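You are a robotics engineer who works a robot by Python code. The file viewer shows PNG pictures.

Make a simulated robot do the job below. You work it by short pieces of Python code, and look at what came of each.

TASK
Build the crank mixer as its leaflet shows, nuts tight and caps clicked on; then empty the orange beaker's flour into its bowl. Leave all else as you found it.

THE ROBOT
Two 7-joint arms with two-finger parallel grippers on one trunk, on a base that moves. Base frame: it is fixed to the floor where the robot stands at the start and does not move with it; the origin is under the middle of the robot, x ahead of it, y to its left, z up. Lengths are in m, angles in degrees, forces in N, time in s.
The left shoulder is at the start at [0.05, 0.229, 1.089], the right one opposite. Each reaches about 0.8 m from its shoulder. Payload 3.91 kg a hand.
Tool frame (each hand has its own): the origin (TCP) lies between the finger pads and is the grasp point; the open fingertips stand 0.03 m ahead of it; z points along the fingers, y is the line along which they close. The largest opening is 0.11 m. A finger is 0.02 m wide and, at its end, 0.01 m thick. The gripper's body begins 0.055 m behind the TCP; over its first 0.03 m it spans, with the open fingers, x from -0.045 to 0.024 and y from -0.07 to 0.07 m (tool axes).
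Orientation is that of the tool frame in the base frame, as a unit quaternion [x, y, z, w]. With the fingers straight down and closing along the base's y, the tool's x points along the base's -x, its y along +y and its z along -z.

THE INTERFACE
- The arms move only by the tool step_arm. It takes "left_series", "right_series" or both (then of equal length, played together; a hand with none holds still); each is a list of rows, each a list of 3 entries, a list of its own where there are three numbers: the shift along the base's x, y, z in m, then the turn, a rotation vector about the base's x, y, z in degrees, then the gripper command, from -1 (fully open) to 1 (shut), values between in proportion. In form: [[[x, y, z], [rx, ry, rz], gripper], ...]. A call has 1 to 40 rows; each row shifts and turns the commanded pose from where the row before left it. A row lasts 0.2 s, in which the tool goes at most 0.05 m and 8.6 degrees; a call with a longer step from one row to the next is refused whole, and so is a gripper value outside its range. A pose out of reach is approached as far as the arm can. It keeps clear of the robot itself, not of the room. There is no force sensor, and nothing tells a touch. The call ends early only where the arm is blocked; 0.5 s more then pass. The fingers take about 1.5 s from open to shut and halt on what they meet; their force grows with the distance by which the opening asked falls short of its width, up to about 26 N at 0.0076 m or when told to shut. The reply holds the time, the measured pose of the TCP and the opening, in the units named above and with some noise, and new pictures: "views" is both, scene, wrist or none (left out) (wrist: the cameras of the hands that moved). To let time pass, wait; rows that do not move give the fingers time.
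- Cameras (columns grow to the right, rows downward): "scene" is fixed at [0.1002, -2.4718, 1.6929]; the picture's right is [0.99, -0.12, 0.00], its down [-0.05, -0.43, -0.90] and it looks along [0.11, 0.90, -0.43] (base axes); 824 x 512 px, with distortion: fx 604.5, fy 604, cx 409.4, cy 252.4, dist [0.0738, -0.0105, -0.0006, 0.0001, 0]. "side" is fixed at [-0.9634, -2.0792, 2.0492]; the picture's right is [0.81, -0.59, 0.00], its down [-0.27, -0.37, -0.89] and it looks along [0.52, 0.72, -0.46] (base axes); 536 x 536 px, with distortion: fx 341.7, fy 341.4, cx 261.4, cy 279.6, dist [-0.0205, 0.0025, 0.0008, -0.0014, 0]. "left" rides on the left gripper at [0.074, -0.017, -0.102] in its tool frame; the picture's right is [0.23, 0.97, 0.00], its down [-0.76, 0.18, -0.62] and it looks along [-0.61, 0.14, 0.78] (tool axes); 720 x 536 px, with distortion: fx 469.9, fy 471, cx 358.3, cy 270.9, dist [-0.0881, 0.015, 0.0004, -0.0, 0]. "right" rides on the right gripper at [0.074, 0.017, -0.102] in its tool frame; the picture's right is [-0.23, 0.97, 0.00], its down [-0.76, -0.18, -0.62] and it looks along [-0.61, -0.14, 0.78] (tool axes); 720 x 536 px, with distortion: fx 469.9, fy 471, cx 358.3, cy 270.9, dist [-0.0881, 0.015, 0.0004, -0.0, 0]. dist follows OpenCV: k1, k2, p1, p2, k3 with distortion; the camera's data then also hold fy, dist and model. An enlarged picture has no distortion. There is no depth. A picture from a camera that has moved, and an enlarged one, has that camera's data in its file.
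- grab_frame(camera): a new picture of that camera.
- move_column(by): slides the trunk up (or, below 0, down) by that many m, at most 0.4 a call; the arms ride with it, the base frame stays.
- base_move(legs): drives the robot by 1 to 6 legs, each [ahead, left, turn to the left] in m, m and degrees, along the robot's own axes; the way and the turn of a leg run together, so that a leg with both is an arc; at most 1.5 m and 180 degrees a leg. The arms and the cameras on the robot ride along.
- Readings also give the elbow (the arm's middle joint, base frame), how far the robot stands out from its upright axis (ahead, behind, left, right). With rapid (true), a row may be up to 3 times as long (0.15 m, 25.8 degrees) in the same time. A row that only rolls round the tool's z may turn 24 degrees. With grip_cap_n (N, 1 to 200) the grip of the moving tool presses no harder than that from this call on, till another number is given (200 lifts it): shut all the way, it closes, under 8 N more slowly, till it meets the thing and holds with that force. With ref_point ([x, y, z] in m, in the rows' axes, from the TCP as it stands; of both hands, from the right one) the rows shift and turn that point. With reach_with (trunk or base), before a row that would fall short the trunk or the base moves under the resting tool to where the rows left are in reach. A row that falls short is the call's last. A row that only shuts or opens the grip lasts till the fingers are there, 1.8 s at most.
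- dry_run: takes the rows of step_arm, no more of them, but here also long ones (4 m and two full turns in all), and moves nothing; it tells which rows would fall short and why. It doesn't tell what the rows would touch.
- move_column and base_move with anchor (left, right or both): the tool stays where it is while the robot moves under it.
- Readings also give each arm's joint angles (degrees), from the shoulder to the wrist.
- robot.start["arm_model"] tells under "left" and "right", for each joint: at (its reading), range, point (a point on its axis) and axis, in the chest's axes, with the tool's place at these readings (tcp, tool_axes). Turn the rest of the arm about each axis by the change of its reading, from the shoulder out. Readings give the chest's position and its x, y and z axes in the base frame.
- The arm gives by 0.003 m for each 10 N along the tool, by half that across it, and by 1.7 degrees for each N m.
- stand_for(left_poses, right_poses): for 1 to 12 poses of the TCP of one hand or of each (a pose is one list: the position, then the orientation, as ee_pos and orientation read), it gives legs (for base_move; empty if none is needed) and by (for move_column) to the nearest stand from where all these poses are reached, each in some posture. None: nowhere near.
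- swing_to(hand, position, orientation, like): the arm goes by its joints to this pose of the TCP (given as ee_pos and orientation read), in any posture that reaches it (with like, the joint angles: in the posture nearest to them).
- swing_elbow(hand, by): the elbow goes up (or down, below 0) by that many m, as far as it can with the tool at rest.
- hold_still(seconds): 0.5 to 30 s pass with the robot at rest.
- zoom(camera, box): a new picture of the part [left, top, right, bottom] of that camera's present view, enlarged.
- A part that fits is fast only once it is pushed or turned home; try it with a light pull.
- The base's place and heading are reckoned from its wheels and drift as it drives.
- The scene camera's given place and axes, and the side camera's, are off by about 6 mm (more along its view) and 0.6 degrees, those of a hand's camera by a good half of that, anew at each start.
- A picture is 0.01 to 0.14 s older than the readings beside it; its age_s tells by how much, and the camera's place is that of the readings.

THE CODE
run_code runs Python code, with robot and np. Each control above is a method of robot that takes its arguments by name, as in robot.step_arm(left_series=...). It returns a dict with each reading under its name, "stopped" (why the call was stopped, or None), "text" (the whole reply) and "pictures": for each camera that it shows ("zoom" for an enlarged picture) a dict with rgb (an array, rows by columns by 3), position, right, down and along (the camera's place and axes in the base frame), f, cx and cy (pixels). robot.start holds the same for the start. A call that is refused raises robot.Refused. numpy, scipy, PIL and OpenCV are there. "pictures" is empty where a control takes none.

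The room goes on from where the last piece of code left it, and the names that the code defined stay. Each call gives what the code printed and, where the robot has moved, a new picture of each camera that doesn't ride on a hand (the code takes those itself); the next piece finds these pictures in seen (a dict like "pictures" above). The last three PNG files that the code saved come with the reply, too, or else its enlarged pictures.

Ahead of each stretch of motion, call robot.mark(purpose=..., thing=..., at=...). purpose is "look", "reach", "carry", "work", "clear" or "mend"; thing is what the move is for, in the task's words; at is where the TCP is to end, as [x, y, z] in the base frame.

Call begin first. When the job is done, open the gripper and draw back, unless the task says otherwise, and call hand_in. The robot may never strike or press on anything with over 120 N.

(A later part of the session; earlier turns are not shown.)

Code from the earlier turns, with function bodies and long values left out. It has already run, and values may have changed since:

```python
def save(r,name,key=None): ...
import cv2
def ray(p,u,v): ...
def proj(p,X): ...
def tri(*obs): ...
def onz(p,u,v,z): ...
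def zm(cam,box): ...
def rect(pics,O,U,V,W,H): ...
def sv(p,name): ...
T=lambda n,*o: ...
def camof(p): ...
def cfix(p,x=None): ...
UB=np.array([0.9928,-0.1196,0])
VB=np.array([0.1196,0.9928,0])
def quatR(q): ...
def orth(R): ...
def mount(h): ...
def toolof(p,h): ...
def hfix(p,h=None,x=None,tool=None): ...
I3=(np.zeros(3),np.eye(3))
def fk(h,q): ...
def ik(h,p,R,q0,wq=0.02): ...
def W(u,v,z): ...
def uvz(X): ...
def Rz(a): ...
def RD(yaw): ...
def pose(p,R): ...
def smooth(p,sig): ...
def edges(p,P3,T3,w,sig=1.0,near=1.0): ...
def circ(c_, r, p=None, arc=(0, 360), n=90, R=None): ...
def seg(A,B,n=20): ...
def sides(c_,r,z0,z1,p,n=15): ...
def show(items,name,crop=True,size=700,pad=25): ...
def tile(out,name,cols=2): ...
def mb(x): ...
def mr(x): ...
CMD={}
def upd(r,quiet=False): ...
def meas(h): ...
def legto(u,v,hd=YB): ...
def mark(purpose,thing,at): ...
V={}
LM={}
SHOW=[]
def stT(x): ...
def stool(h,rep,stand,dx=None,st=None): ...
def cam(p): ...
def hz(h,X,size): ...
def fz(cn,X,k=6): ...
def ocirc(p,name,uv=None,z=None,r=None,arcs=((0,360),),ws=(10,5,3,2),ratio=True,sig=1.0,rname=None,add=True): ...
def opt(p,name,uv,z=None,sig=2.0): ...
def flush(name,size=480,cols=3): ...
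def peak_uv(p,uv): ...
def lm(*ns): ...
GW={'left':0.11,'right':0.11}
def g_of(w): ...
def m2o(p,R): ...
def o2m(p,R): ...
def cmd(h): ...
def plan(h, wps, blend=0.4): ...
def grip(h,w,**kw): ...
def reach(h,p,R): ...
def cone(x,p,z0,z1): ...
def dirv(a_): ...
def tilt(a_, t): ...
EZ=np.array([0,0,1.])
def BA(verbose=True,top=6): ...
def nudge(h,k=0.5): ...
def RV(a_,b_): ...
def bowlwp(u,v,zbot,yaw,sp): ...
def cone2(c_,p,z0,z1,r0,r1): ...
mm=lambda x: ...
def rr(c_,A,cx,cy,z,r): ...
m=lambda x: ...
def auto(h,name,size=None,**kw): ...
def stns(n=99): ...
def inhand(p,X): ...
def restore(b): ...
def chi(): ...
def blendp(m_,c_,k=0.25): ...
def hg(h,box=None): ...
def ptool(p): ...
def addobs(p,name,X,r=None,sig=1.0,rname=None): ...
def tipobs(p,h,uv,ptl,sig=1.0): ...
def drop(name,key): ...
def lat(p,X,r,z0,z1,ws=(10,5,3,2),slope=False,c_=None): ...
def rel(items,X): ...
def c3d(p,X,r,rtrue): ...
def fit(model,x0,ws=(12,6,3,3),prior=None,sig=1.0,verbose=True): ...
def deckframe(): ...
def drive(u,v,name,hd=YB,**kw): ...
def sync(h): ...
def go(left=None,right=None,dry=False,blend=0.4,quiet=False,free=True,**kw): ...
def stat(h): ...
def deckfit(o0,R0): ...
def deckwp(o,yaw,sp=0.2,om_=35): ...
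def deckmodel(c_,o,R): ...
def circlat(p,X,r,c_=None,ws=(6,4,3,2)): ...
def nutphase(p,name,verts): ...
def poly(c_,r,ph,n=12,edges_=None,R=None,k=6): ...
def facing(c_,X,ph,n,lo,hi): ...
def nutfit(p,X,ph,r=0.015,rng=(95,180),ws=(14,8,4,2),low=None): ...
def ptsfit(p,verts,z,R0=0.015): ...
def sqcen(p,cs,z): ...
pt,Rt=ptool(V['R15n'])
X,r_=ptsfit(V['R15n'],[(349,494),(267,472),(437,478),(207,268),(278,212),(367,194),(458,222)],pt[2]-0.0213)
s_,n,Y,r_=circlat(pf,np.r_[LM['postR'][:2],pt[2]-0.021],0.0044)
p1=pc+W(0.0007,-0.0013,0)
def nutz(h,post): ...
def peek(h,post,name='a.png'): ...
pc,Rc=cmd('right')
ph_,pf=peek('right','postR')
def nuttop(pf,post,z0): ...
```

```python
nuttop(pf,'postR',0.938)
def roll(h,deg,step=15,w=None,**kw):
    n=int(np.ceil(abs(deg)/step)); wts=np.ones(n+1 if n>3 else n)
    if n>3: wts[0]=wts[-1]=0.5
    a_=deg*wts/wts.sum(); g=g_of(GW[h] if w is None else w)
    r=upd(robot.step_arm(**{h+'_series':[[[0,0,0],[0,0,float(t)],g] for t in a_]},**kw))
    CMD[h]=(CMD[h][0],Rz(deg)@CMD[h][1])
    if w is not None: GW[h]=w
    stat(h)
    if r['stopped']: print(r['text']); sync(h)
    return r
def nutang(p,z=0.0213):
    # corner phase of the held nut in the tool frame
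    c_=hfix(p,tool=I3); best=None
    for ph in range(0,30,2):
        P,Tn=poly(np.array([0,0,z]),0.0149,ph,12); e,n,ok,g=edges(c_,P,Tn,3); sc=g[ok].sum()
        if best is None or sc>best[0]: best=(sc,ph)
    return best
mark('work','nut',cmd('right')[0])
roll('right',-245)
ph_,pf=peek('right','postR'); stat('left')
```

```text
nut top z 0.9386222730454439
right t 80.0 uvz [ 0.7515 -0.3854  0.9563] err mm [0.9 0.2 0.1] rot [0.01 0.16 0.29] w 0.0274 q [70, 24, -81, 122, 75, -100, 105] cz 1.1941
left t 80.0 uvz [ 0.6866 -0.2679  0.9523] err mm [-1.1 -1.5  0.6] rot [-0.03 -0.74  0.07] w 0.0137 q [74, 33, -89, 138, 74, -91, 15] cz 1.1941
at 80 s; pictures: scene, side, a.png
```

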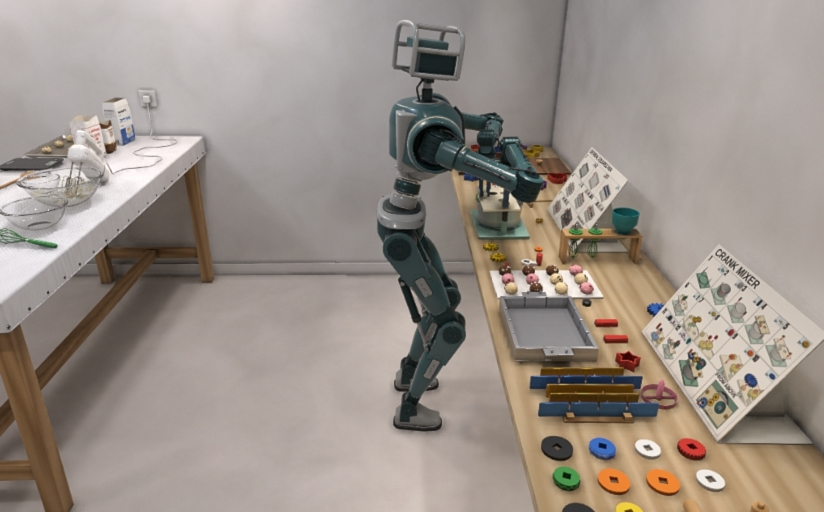

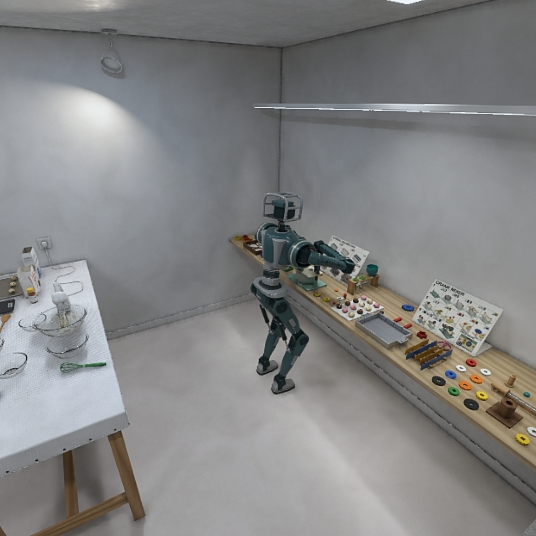

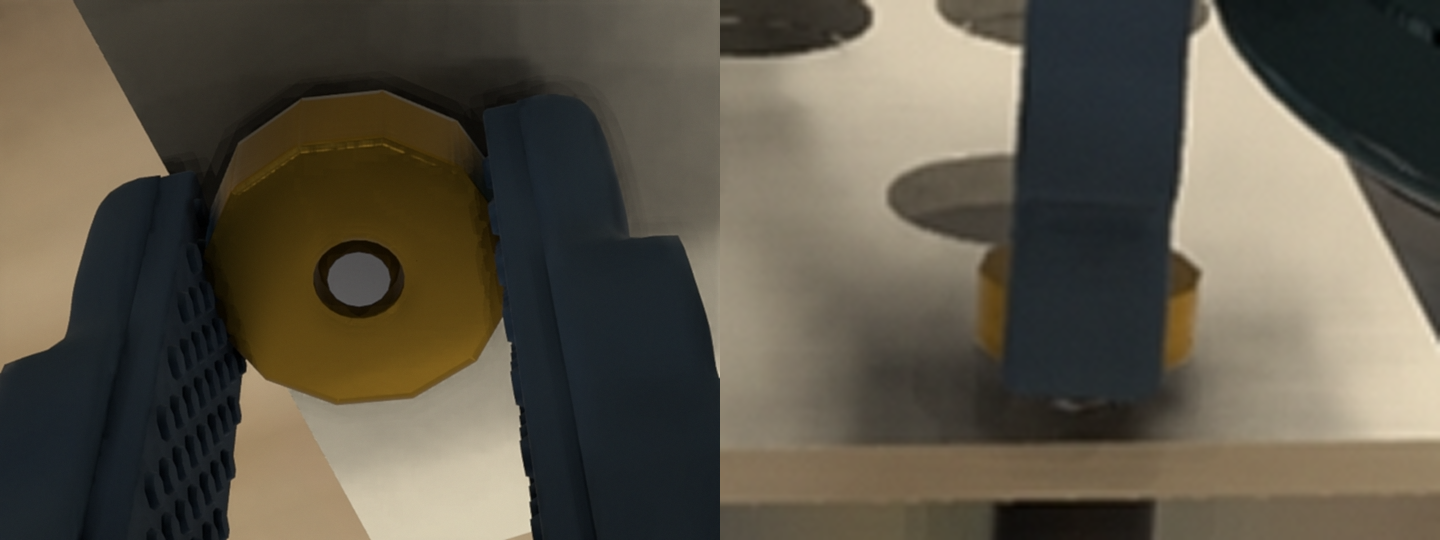

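```python
def phase(p,verts,z):
    c_=cam(p); X,r_=ptsfit(p,verts,z); D=np.array([onz(c_,u,v,z) for u,v in verts])-X; a_=np.arctan2(D@VB,D@UB)
    ph=np.degrees(np.angle(np.exp(12j*a_).mean()))/12; print('centre',uvz(X),'r',r_,'phase',ph,'tool',inhand(p,X)); return ph
ph=phase(ph_,[(386,141),(298,148),(336,404),(417,397),(478,361),(231,194)],0.9368)
def yawof(h): R=cmd(h)[1]; x=-R[:,0]; return np.degrees(np.arctan2(x@VB,x@UB))
print(yawof('right'))
ynew=ph+15+30*np.round((243-ph-15)/30); print(ynew)
```

```text
centre [ 0.7507 -0.3855  0.9368] r 0.014770422646029985 phase -1.0861038001096275 tool [0.0001 0.0001 0.0195]
-10.02711323395344
253.91389619989036
at 80 s; pictures: none, as the robot has not moved
```

```python
grip('right',0.037); roll('right',ynew-yawof('right'),step=22); grip('right',0.0); roll('right',-266,step=18)
ph_,pf=peek('right','postR')
```

```text
right t 80.5 uvz [ 0.7509 -0.3837  0.9556] err mm [ 0.2  1.9 -0.7] rot [-0.15  0.17  0.01] w 0.0373 q [70, 24, -81, 122, 75, -100, 105] cz 1.194
right t 83.6 uvz [ 0.7499 -0.3857  0.9558] err mm [-0.8 -0.1 -0.5] rot [-0.03 -0.16  0.22] w 0.0373 q [85, 25, -95, 123, 82, -86, -156] cz 1.1969
right t 84.1 uvz [ 0.7506 -0.3865  0.9551] err mm [-0.1 -0.9 -1.2] rot [-0.11 -0.18  0.3 ] w 0.0284 q [85, 25, -95, 123, 82, -86, -156] cz 1.1969
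right t 87.7 uvz [ 0.7515 -0.3845  0.9572] err mm [0.8 1.1 0.9] rot [-0.09 -0.22 -0.09] w 0.0271 q [70, 25, -81, 122, 75, -100, 108] cz 1.1961
at 88 s; pictures: scene, side, a.png
```

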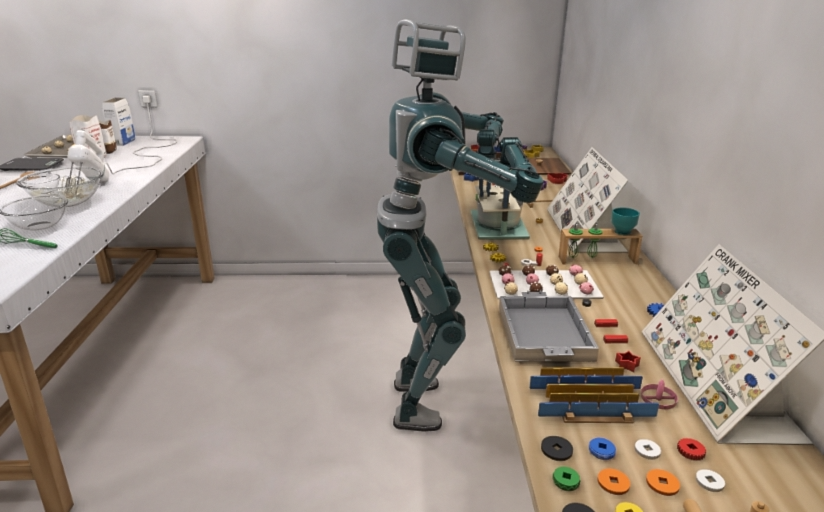

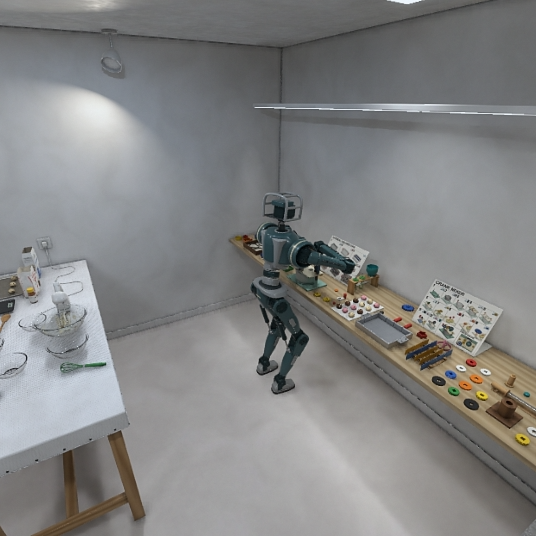

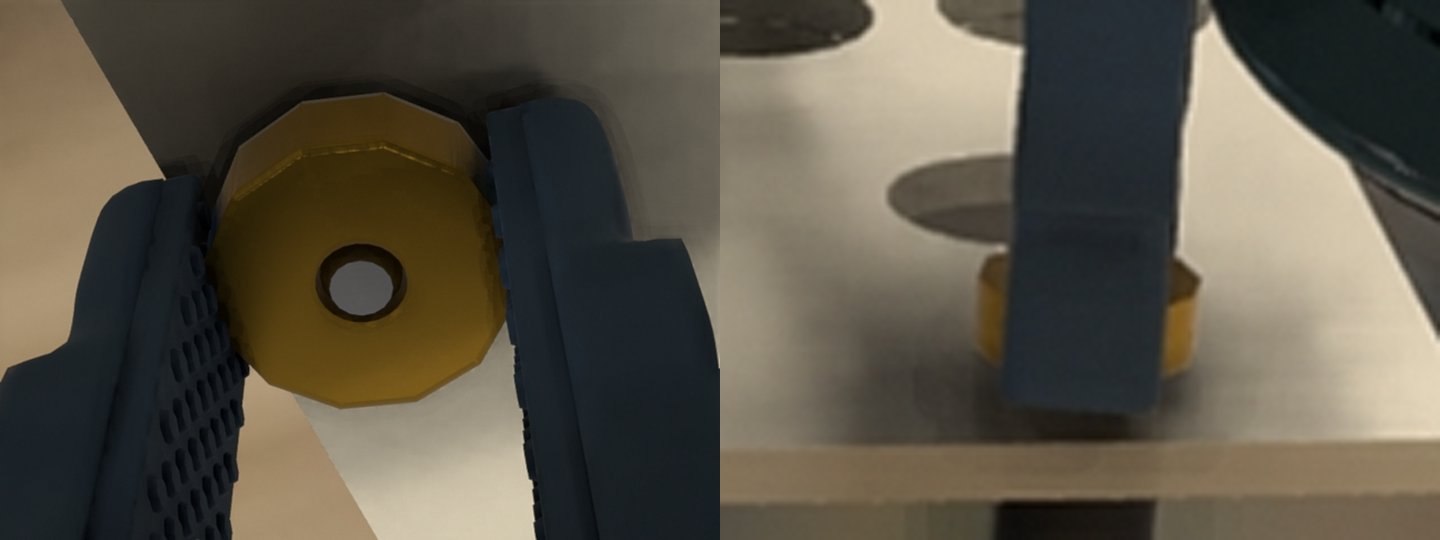

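```python
ph=phase(ph_,[(385,143),(300,151),(341,408),(420,401),(480,364),(234,194)],0.9357)
ynew=ph+15+30*np.round((243-ph-15)/30); print(ynew)
grip('right',0.037); roll('right',ynew-yawof('right'),step=23)
ph_,pf=peek('right','postR'); nuttop(pf,'postR',0.936)
pfs=[fz('scene',LM['postR']) for i in range(6)]; im=np.mean([p['rgb'] for p in pfs],0); q=proj(cam(pfs[0]),LM['postR']).astype(int)
im=np.clip(255*(im/255)**0.6,0,255).astype(np.uint8)[q[1]-25:q[1]+50,q[0]-50:q[0]+50]; im=cv2.resize(im,None,fx=10,fy=10,interpolation=cv2.INTER_CUBIC)
for z,r_ in ((0.9195,0.0048),(0.9195,0.009),(0.936,0.015)):
    for t in proj(cam(pfs[0]),circ(np.r_[LM['postR'][:2]+0.0005*UB[:2],z],r_,n=40)[0]): cv2.circle(im,(int((t[0]-q[0]+50+.5)*10),int((t[1]-q[1]+25+.5)*10)),1,(255,0,255),-1)
sv(im,'b.png')
```

```text
centre [ 0.7514 -0.3858  0.9357] r 0.015001967921769482 phase -3.0527620832018285 tool [-0.0006 -0.0003  0.0208]
251.94723791679817
right t 88.3 uvz [ 0.7505 -0.3847  0.9561] err mm [-0.1  0.9 -0.2] rot [-0.05  0.18  0.08] w 0.0372 q [70, 25, -81, 122, 75, -100, 107] cz 1.196
right t 91.2 uvz [ 0.7503 -0.3849  0.9546] err mm [-0.4  0.7 -1.7] rot [-0.08 -0.05  0.38] w 0.0372 q [84, 25, -95, 122, 82, -86, -154] cz 1.198
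nut top z 0.9367595235048167
at 91 s; pictures: scene, side, a.png, b.png
```

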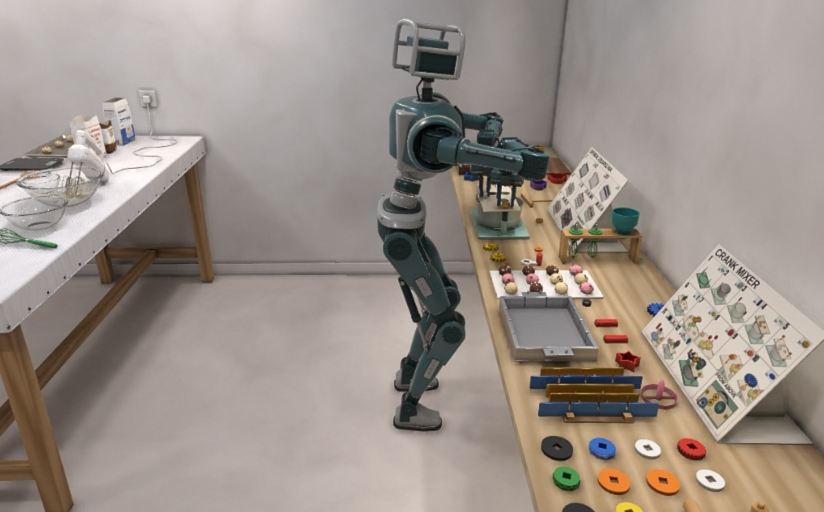

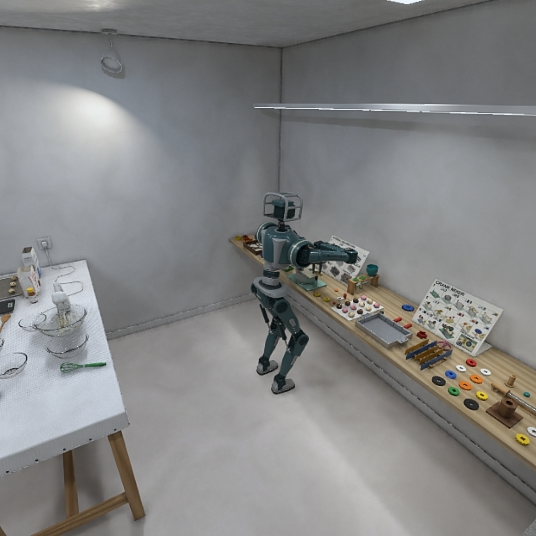

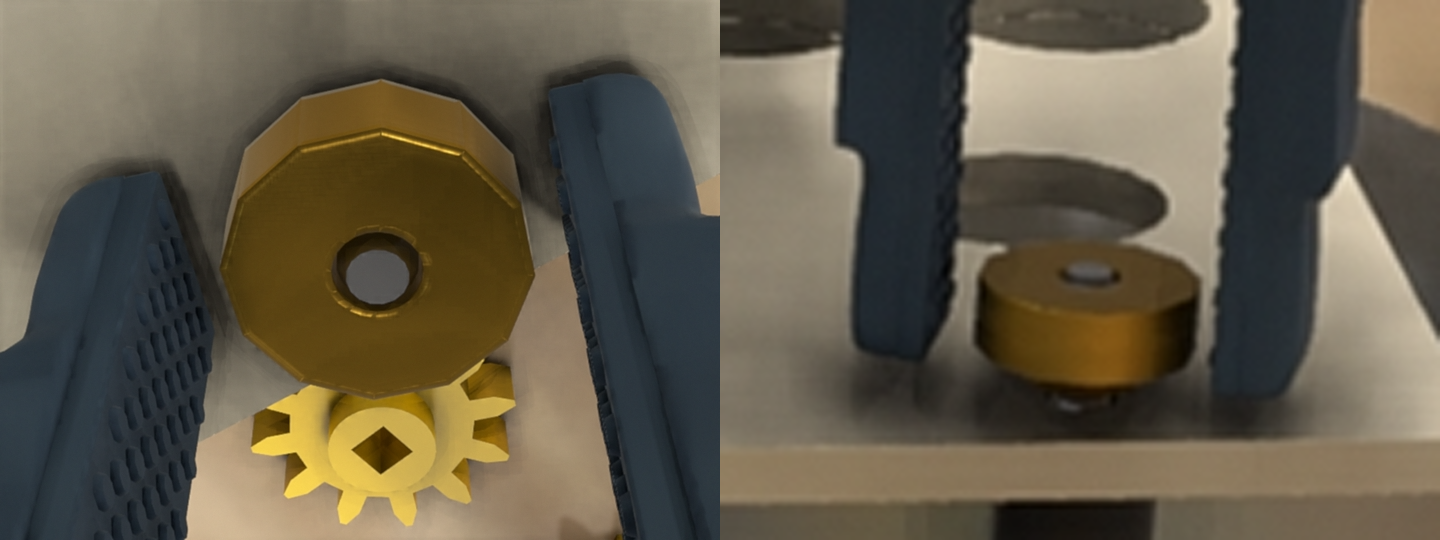

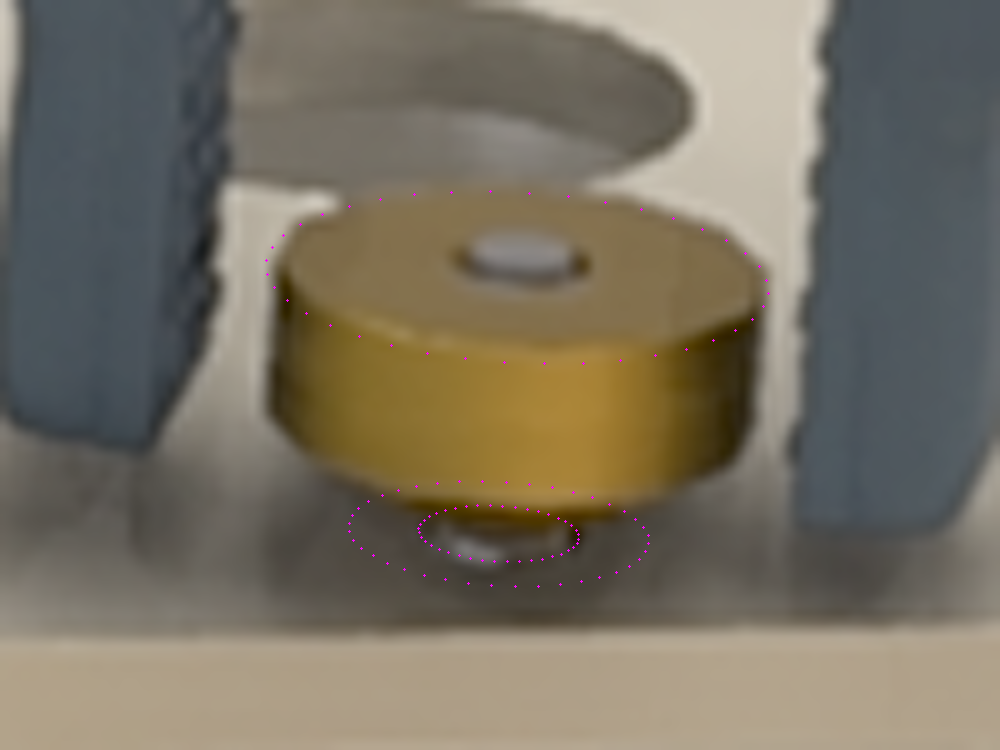

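```python
def stroke(h,y0,y1,dz=0.0009,first=False,step=20):
    if not first:
        pc,Rc=cmd(h); r=upd(robot.step_arm(**{h+'_series':[[[0,0,-dz],[0,0,0],g_of(0.037)],[[0,0,0],[0,0,0],g_of(0.037)]]})); CMD[h]=(CMD[h][0]-dz*EZ,CMD[h][1]); GW[h]=0.037
        roll(h,(y0-yawof(h))%360,step=23)
    grip(h,0.0); return roll(h,y1-y0,step=step)
ims=[]
stroke('right',252,-12,first=True); ims.append(hz('right',LM['postR'],0.05))
ph=phase(ims[0],[(385,143),(300,151),(341,408),(420,401),(480,364),(234,194)],0.935)
stroke('right',252,-12,dz=0.0018); ims.append(hz('right',LM['postR'],0.05))
ph_,pf=peek('right','postR'); tile(ims,'b.png')
```

```text
right t 91.7 uvz [ 0.7508 -0.3852  0.9546] err mm [ 0.1  0.4 -1.7] rot [-0.09 -0.12  0.42] w 0.0278 q [84, 25, -95, 122, 82, -86, -154] cz 1.198
right t 95.1 uvz [ 0.7507 -0.3861  0.9546] err mm [ 0.1 -0.5 -1.7] rot [-0.02 -0.06 -0.14] w 0.0273 q [70, 25, -81, 122, 75, -100, 107] cz 1.1952
centre [ 0.7518 -0.3859  0.935 ] r 0.015123468489308912 phase -2.9634442403145087 tool [-0.0011  0.0001  0.0209]
right t 98.9 uvz [ 0.7511 -0.3856  0.954 ] err mm [ 0.5 -0.  -0.5] rot [ 0.02 -0.13  0.14] w 0.0372 q [86, 25, -96, 122, 82, -85, -154] cz 1.1961
right t 99.4 uvz [ 0.7512 -0.3864  0.9543] err mm [ 0.6 -0.8 -0.2] rot [-0.03 -0.08  0.15] w 0.028 q [86, 25, -96, 122, 82, -85, -154] cz 1.1962
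right t 102.8 uvz [ 0.7515 -0.3845  0.9527] err mm [ 0.9  1.1 -1.8] rot [ 0.03 -0.24 -0.1 ] w 0.0281 q [70, 25, -81, 122, 75, -100, 108] cz 1.1935
at 103 s; pictures: scene, side, a.png, b.png
```

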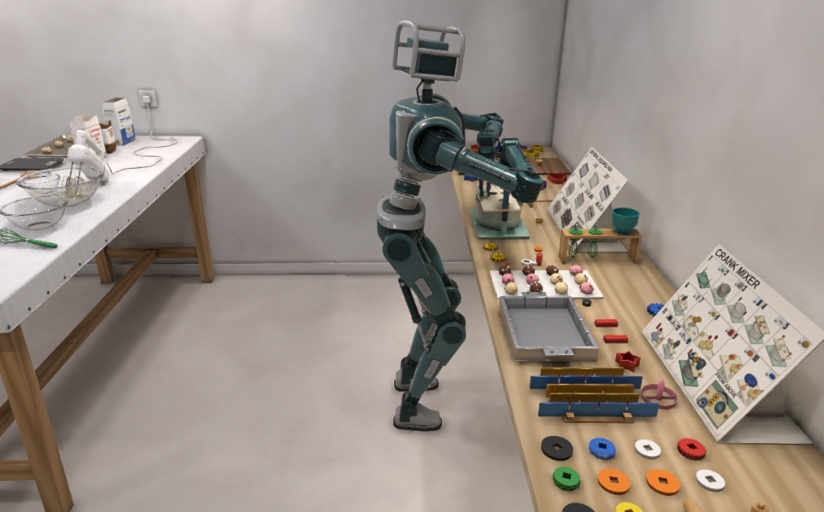

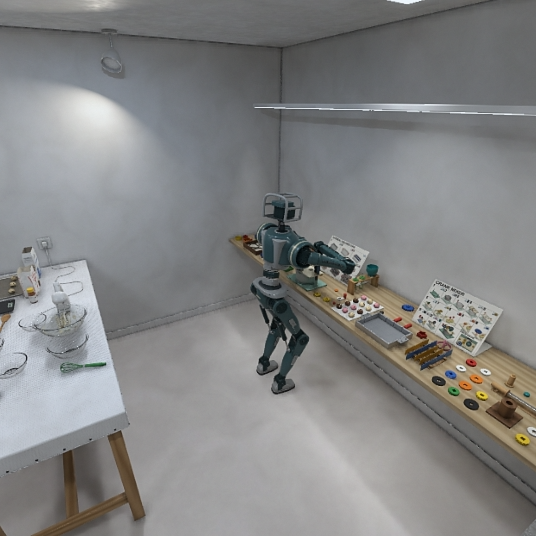

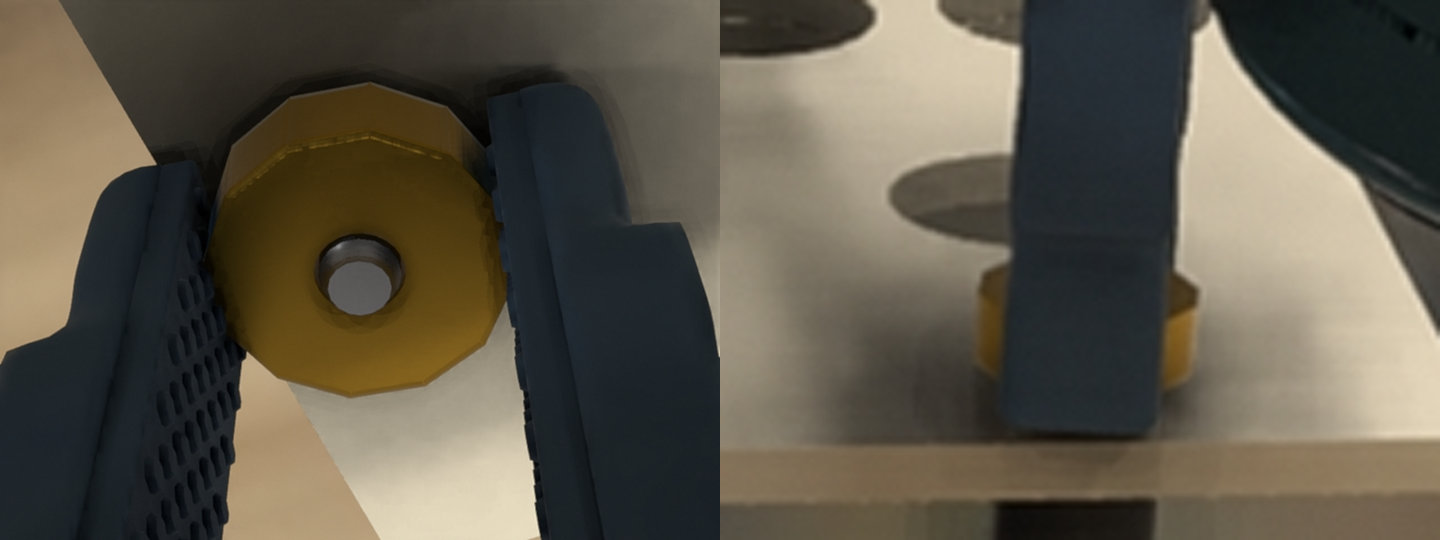

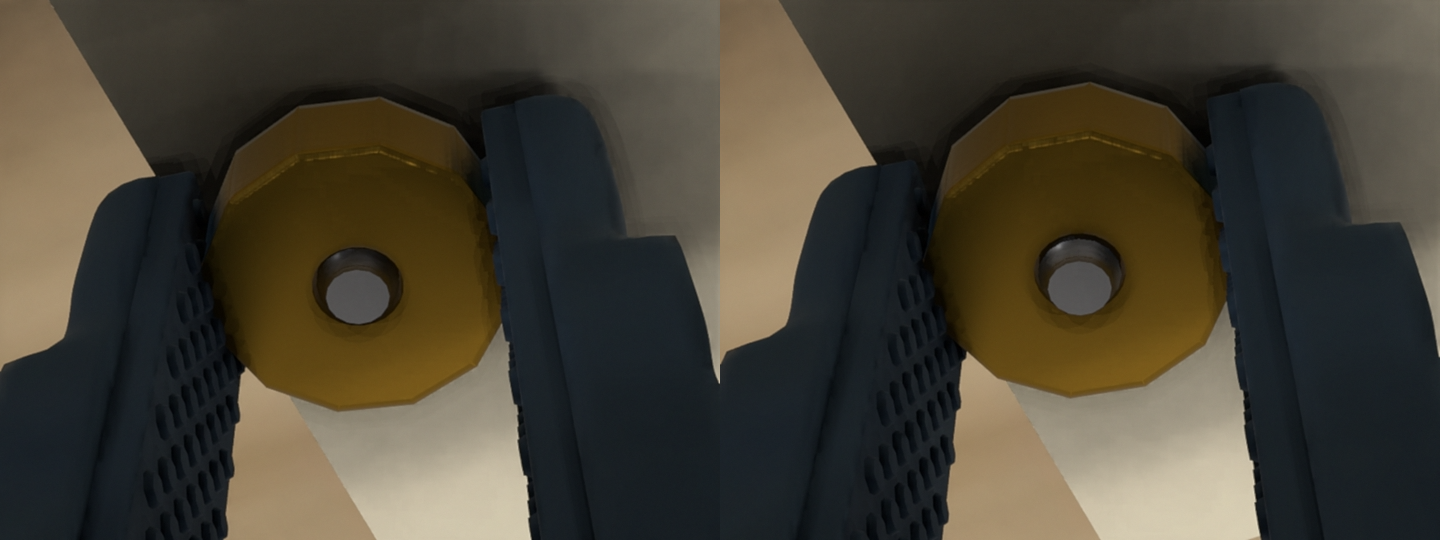

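```python
ph=phase(ph_,[(368,132),(286,146),(352,397),(427,384),(272,380),(445,155)],0.934)
ynew=ph+15+30*np.round((243-ph-15)/30); print(ynew)
stroke('right',ynew,-12,dz=0.0009)
ph_,pf=peek('right','postR'); stat('left')
```

```text
centre [ 0.7514 -0.3862  0.934 ] r 0.015055786458713466 phase 2.0033026358215147 tool [-0.0007 -0.0007  0.02  ]
257.0033026358215
right t 106.7 uvz [ 0.7503 -0.3857  0.9527] err mm [-0.3 -0.1 -0.9] rot [ 0.02 -0.17  0.4 ] w 0.0369 q [87, 25, -97, 123, 83, -85, -159] cz 1.19
right t 107.2 uvz [ 0.7522 -0.3854  0.9518] err mm [ 1.5  0.2 -1.8] rot [-0.05 -0.24 -0.08] w 0.0283 q [87, 25, -97, 123, 83, -85, -158] cz 1.19
right t 110.6 uvz [ 0.7509 -0.3846  0.952 ] err mm [ 0.2  1.  -1.6] rot [-0.13 -0.01 -0.26] w 0.027 q [73, 25, -84, 122, 76, -98, 108] cz 1.1925
left t 110.6 uvz [ 0.687  -0.2677  0.9524] err mm [-0.7 -1.3  0.6] rot [-0.02 -0.61  0.05] w 0.0137 q [75, 33, -88, 139, 75, -91, 15] cz 1.1925
at 111 s; pictures: scene, side, a.png
```

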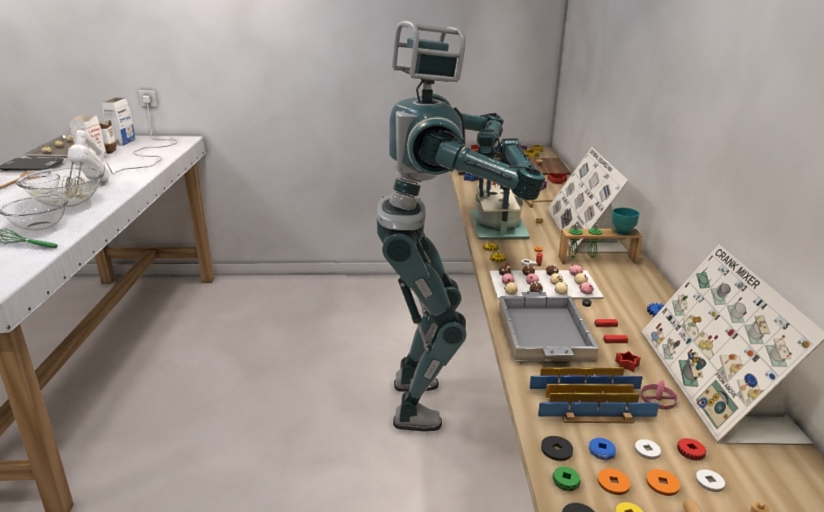

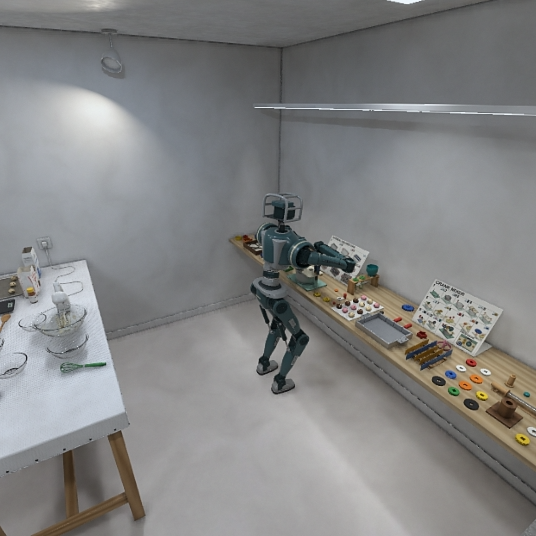

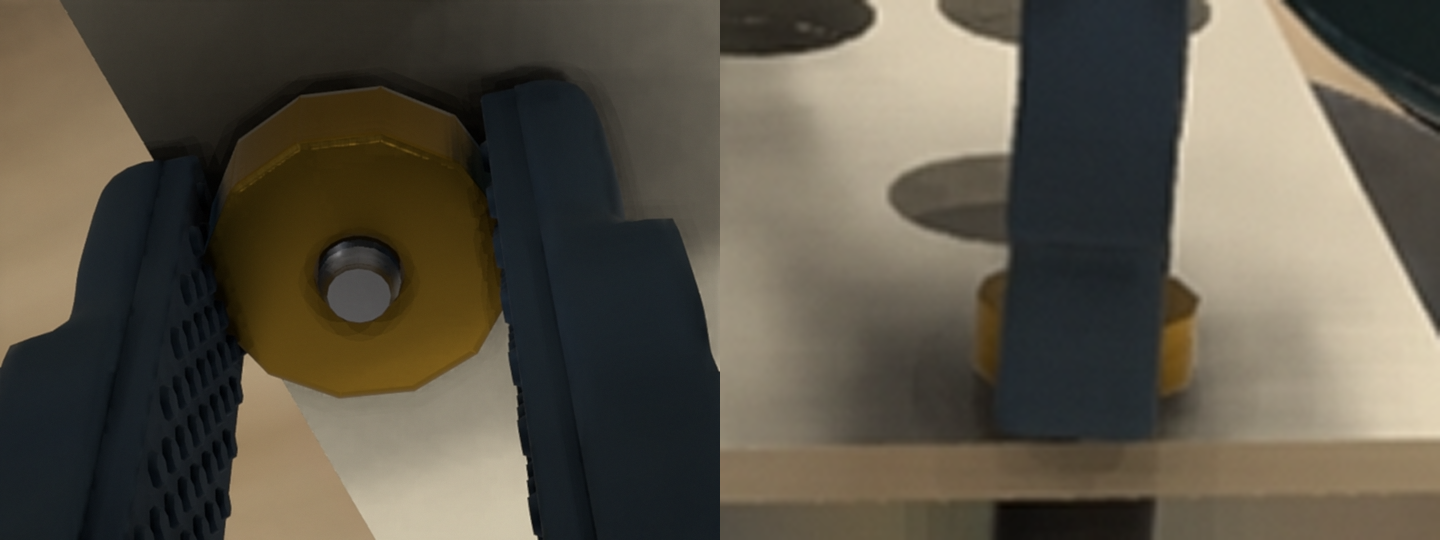

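```python
ph=phase(ph_,[(384,137),(299,144),(339,398),(417,392),(477,355),(233,187)],0.933)
ynew=ph+15+30*np.round((243-ph-15)/30); print(ynew)
stroke('right',ynew,ynew-170,dz=0.0002)
ph_,pf=peek('right','postR'); stat('left')
```

```text
centre [ 0.7523 -0.3861  0.933 ] r 0.015183086747868306 phase -3.1843614200291177 tool [-0.0017 -0.0004  0.0202]
251.81563857997088
right t 114.3 uvz [ 0.7515 -0.3863  0.9536] err mm [ 0.8 -0.7  0.2] rot [-0.11 -0.1   0.18] w 0.0371 q [86, 25, -96, 122, 82, -85, -154] cz 1.1929
right t 114.9 uvz [ 0.752  -0.3864  0.9538] err mm [ 1.3 -0.7  0.4] rot [-0.12 -0.17  0.15] w 0.0282 q [86, 25, -96, 122, 82, -85, -154] cz 1.1929
right t 117.3 uvz [ 0.7499 -0.3831  0.9524] err mm [-0.7  2.6 -1. ] rot [ 0.12 -0.2  -0.08] w 0.0281 q [79, 25, -89, 122, 79, -92, 16] cz 1.1907
left t 117.3 uvz [ 0.6871 -0.2678  0.9525] err mm [-0.6 -1.4  0.8] rot [ 0.08 -0.31 -0.02] w 0.0137 q [75, 33, -88, 138, 75, -91, 15] cz 1.1907
at 117 s; pictures: scene, side, a.png
```

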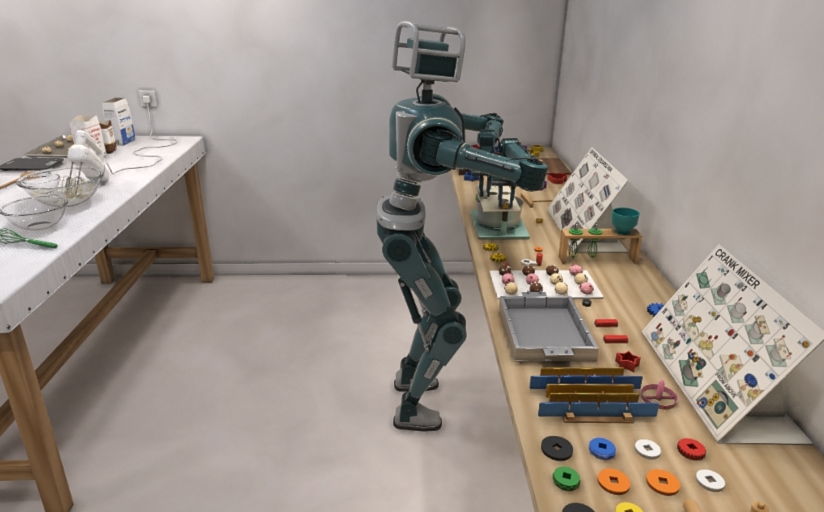

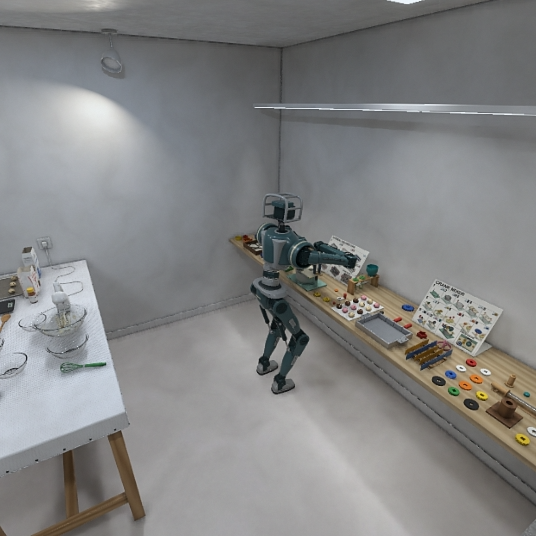

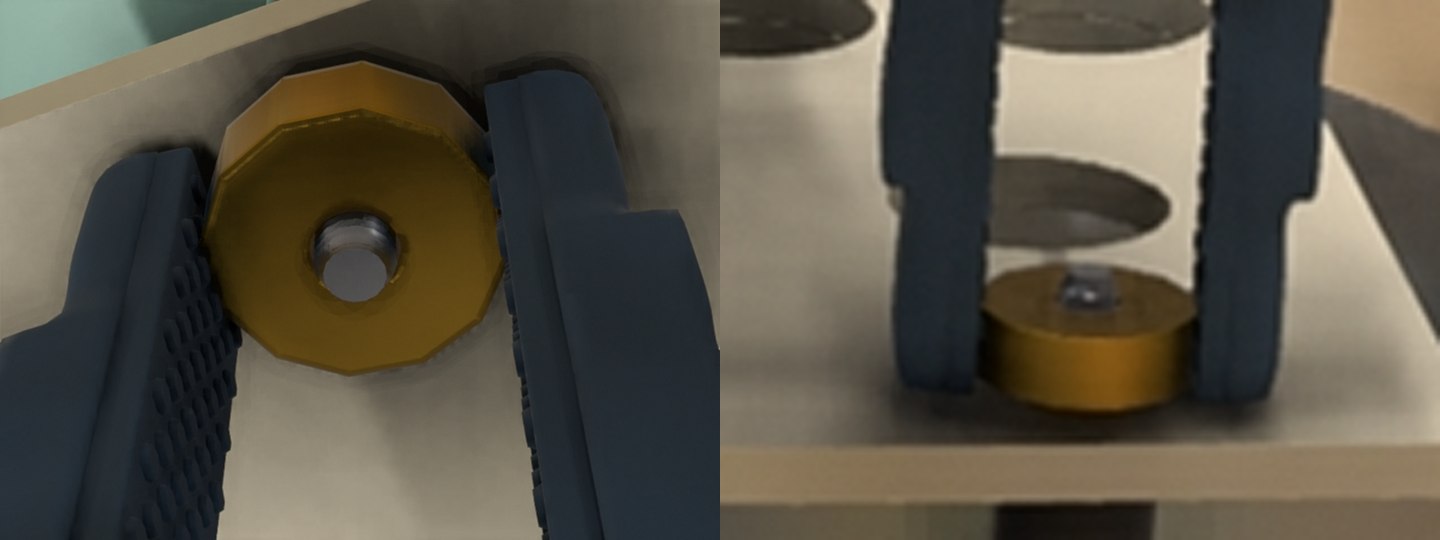

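```python
roll('right',-45,step=10)
ph_,pf=peek('right','postR'); stat('left')
```

```text
right t 118.7 uvz [ 0.7508 -0.3844  0.9522] err mm [ 0.1  1.2 -1.2] rot [ 0.01 -0.04  0.19] w 0.0281 q [76, 25, -86, 122, 78, -95, 60] cz 1.1906
left t 118.7 uvz [ 0.6873 -0.2677  0.9525] err mm [-0.5 -1.3  0.7] rot [ 0.1  -0.3  -0.03] w 0.0137 q [75, 33, -88, 138, 75, -91, 15] cz 1.1906
at 119 s; pictures: scene, side, a.png
```

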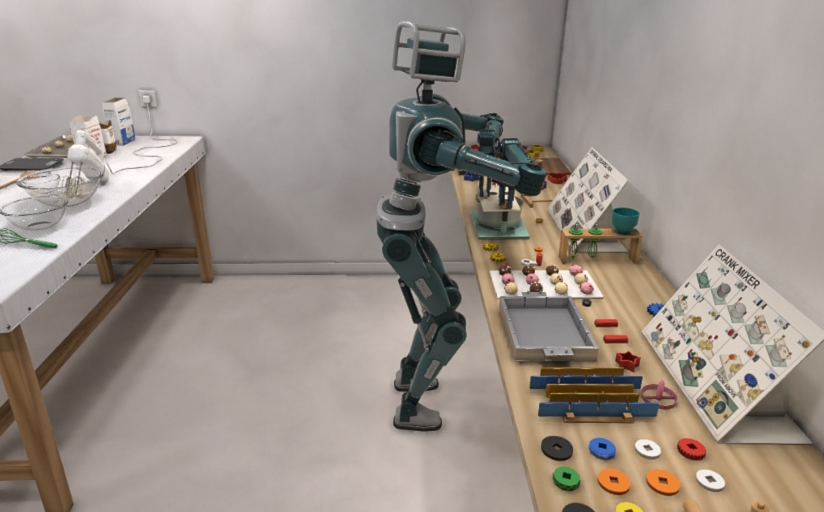

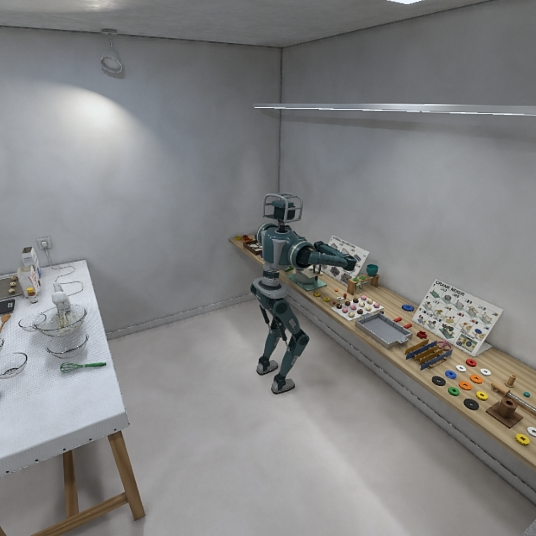

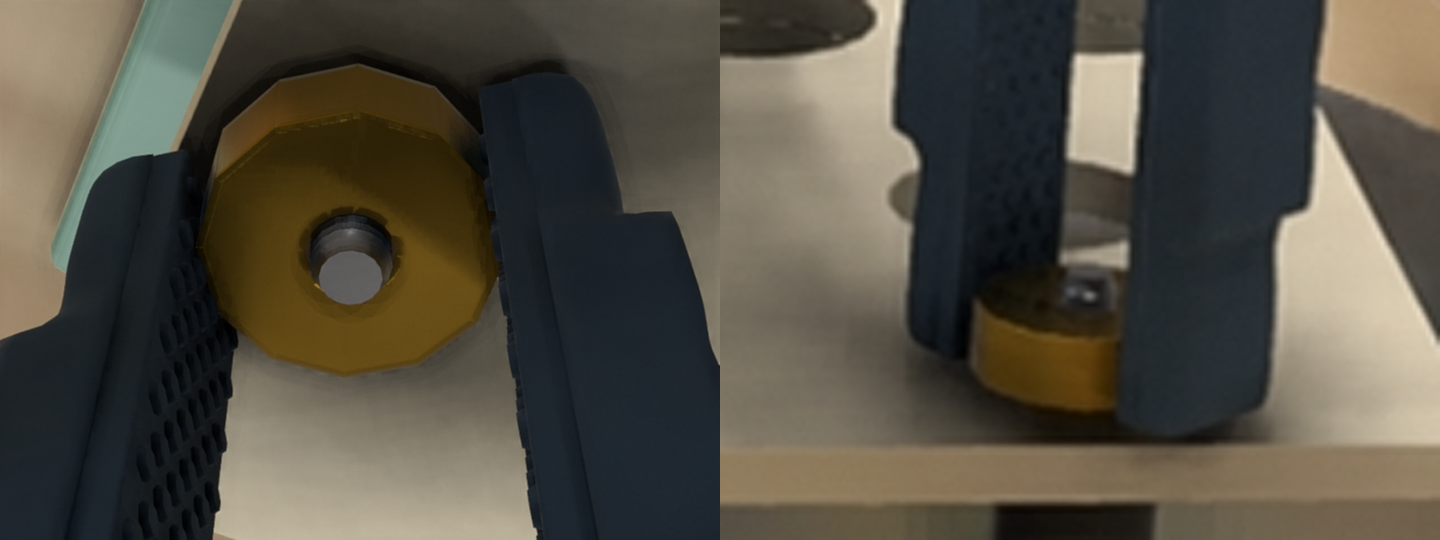

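```python
roll('right',-45,step=10)
ph_,pf=peek('right','postR'); stat('left')
```

```text
right t 120.3 uvz [ 0.752  -0.3846  0.9522] err mm [ 1.3  1.  -1.2] rot [ 0.08 -0.05  0.53] w 0.0281 q [74, 25, -84, 122, 77, -97, 104] cz 1.189
left t 120.3 uvz [ 0.6872 -0.2677  0.9525] err mm [-0.5 -1.3  0.7] rot [ 0.13 -0.3  -0.04] w 0.0137 q [75, 33, -88, 138, 76, -92, 15] cz 1.189
at 120 s; pictures: scene, side, a.png
```

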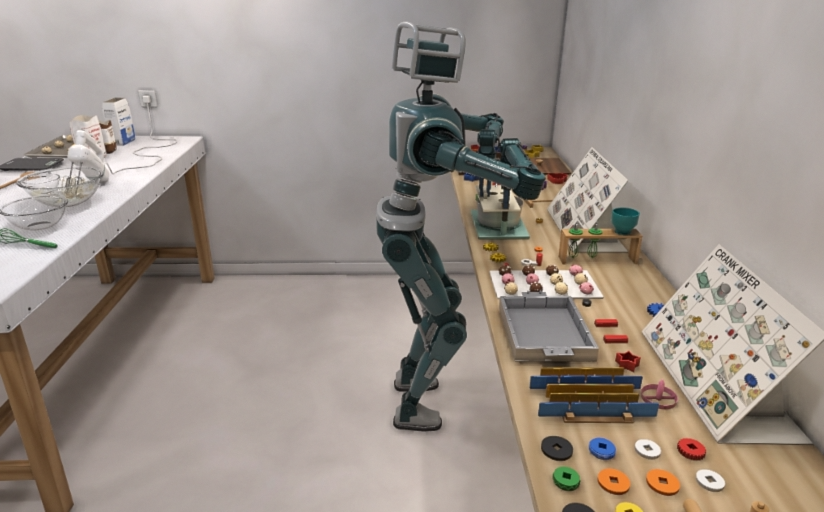

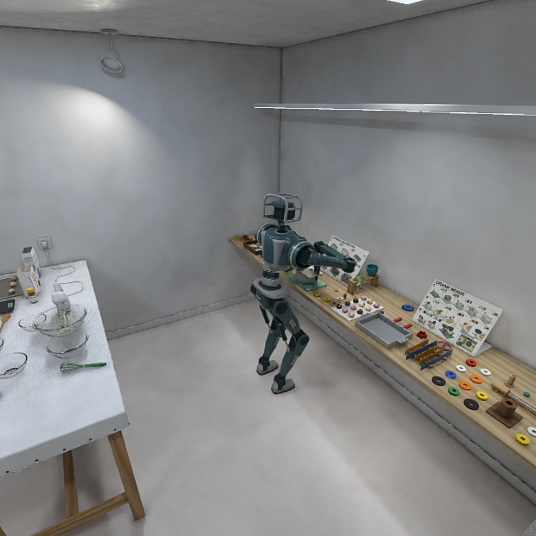

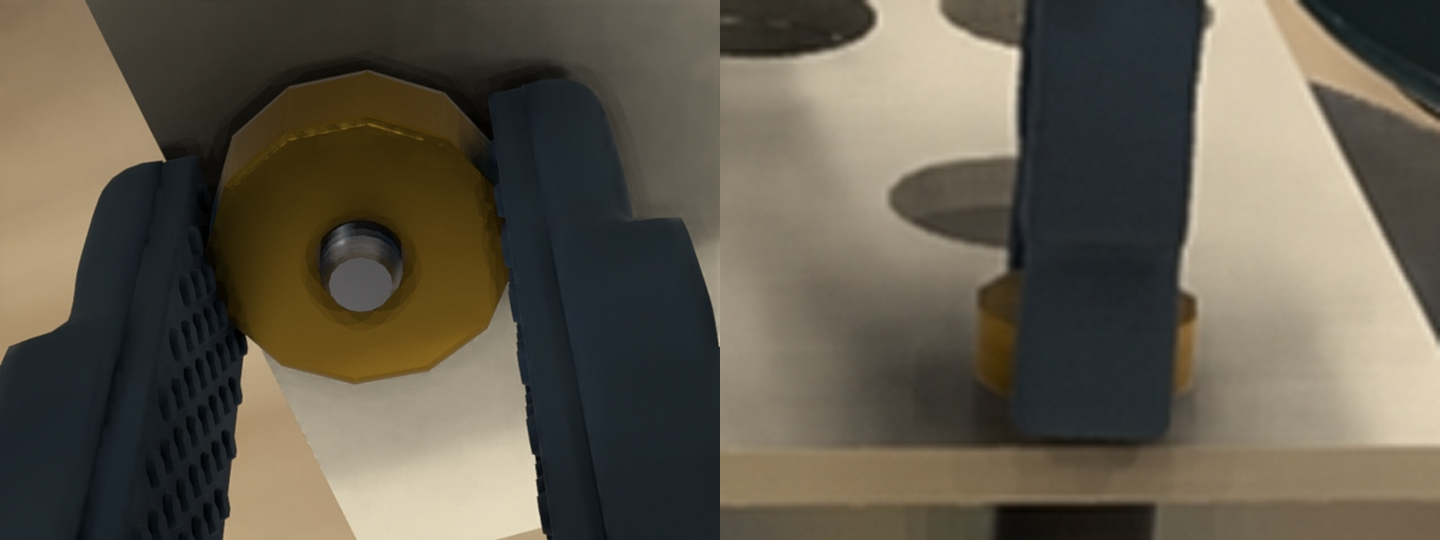

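```python
def autophase(h,post,z):
    p=hz(h,LM[post],0.05); c_=cam(p); pt,Rt=ptool(p); best=None; X0=np.r_[LM[post][:2],z-0.0095]
    for ph in range(0,30,5):
        for du in (-0.001,0.001):
            e=facing(c_,X0,ph,12,0,50); X1=X0+du*Rt[:,0]; e2=facing(c_,X0,ph,12,135,180)
            m=lambda x:[(c_,poly(np.r_[x[:2],z-0.0098],x[2],x[3],12,e)),(c_,poly(np.r_[x[:2],z],x[2],x[3],12,e2))]
            try: x=fit(m,[X1[0],X1[1],0.015,ph],ws=(12,6,3),verbose=False,prior=[.003,.003,.0003,100])
            except Exception: continue
            rr=np.concatenate([np.where(ok,abs(((proj(c_,P)-e_)*n).sum(1)),3) for (_,(P,_t)),(e_,n,ok,g) in zip(m(x),fit.E)]); sc=np.minimum(rr,3).mean()
            if best is None or sc<best[0]: best=(sc,x,m(x))
    SHOW.extend(best[2]); print('nut phase %.1f (score %.2f), hand yaw %.1f, rel %.1f'%(best[1][3]%30,best[0],yawof(h),(best[1][3]+15-yawof(h)+15)%30-15)); return best[1][3]
ph=autophase('right','postR',0.932)
ynew=ph+15+30*np.round((110-ph-15)/30)
stroke('right',ynew,ynew-20,dz=0.0,step=7); autophase('right','postR',0.932)
roll('right',-20,step=7); autophase('right','postR',0.932); flush('a.png'); stat('left')
```

```text
nut phase 6.8 (score 0.06), hand yaw -8.2, rel -0.1
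right t 122.8 uvz [ 0.7481 -0.3856  0.9524] err mm [-2.5  0.  -1. ] rot [-0.04  0.14  0.29] w 0.0371 q [81, 26, -91, 123, 80, -90, -15] cz 1.1929
right t 123.6 uvz [ 0.7502 -0.3849  0.9526] err mm [-0.5  0.7 -0.8] rot [ 0.18 -0.01  0.29] w 0.029 q [81, 25, -91, 122, 80, -90, -14] cz 1.1929
right t 124.7 uvz [ 0.7484 -0.3862  0.9524] err mm [-2.3 -0.6 -1. ] rot [-0.04  0.14 -0.31] w 0.0273 q [79, 25, -90, 122, 80, -92, 6] cz 1.1929
nut phase 6.5 (score 0.13), hand yaw 91.8, rel -10.2
right t 125.7 uvz [ 0.7502 -0.3857  0.9525] err mm [-0.5 -0.1 -0.9] rot [-0.07  0.14  0.43] w 0.0273 q [78, 25, -88, 122, 79, -93, 25] cz 1.1929
nut phase 19.5 (score 0.18), hand yaw 71.8, rel -7.3
left t 125.7 uvz [ 0.6872 -0.2678  0.9525] err mm [-0.5 -1.4  0.7] rot [ 0.13 -0.33  0.  ] w 0.0137 q [74, 33, -88, 138, 75, -91, 15] cz 1.1929
at 126 s; pictures: scene, side, a.png
```

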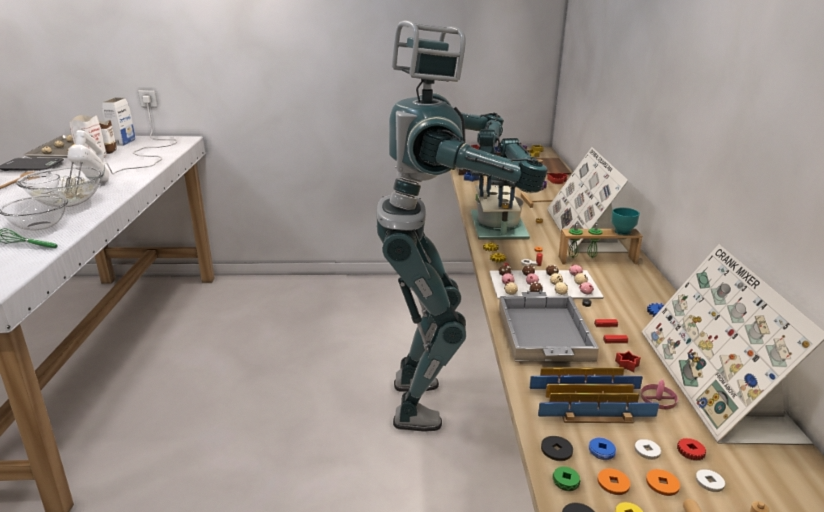

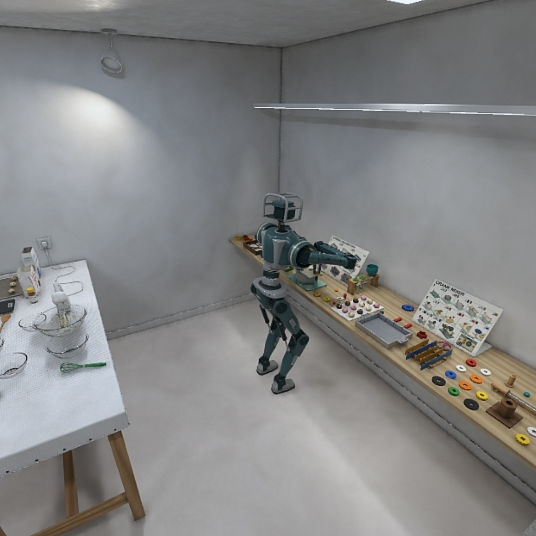

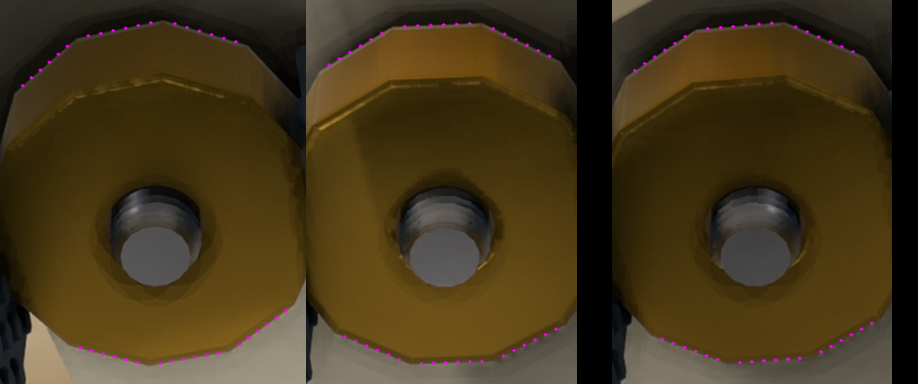

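```python
prev=19.5
for i in range(4):
    r=roll('right',-20,step=7); ph=autophase('right','postR',0.932); moved=(prev-ph+5)%30-5; print('moved',round(moved,1)); prev=ph
    if moved<8 or r['stopped']: break
flush('a.png',360,4); stat('left')
```

```text
right t 126.6 uvz [ 0.7504 -0.3845  0.9534] err mm [-0.3  1.1  0. ] rot [0.05 0.08 0.75] w 0.0287 q [78, 25, -88, 122, 79, -93, 44] cz 1.1877
nut phase 11.7 (score 0.15), hand yaw 51.8, rel 4.9
moved 7.8
left t 126.6 uvz [ 0.6871 -0.2678  0.9524] err mm [-0.6 -1.4  0.6] rot [ 0.13 -0.34  0.01] w 0.0137 q [75, 33, -88, 138, 76, -92, 15] cz 1.1877
at 127 s; pictures: scene, side, a.png
```

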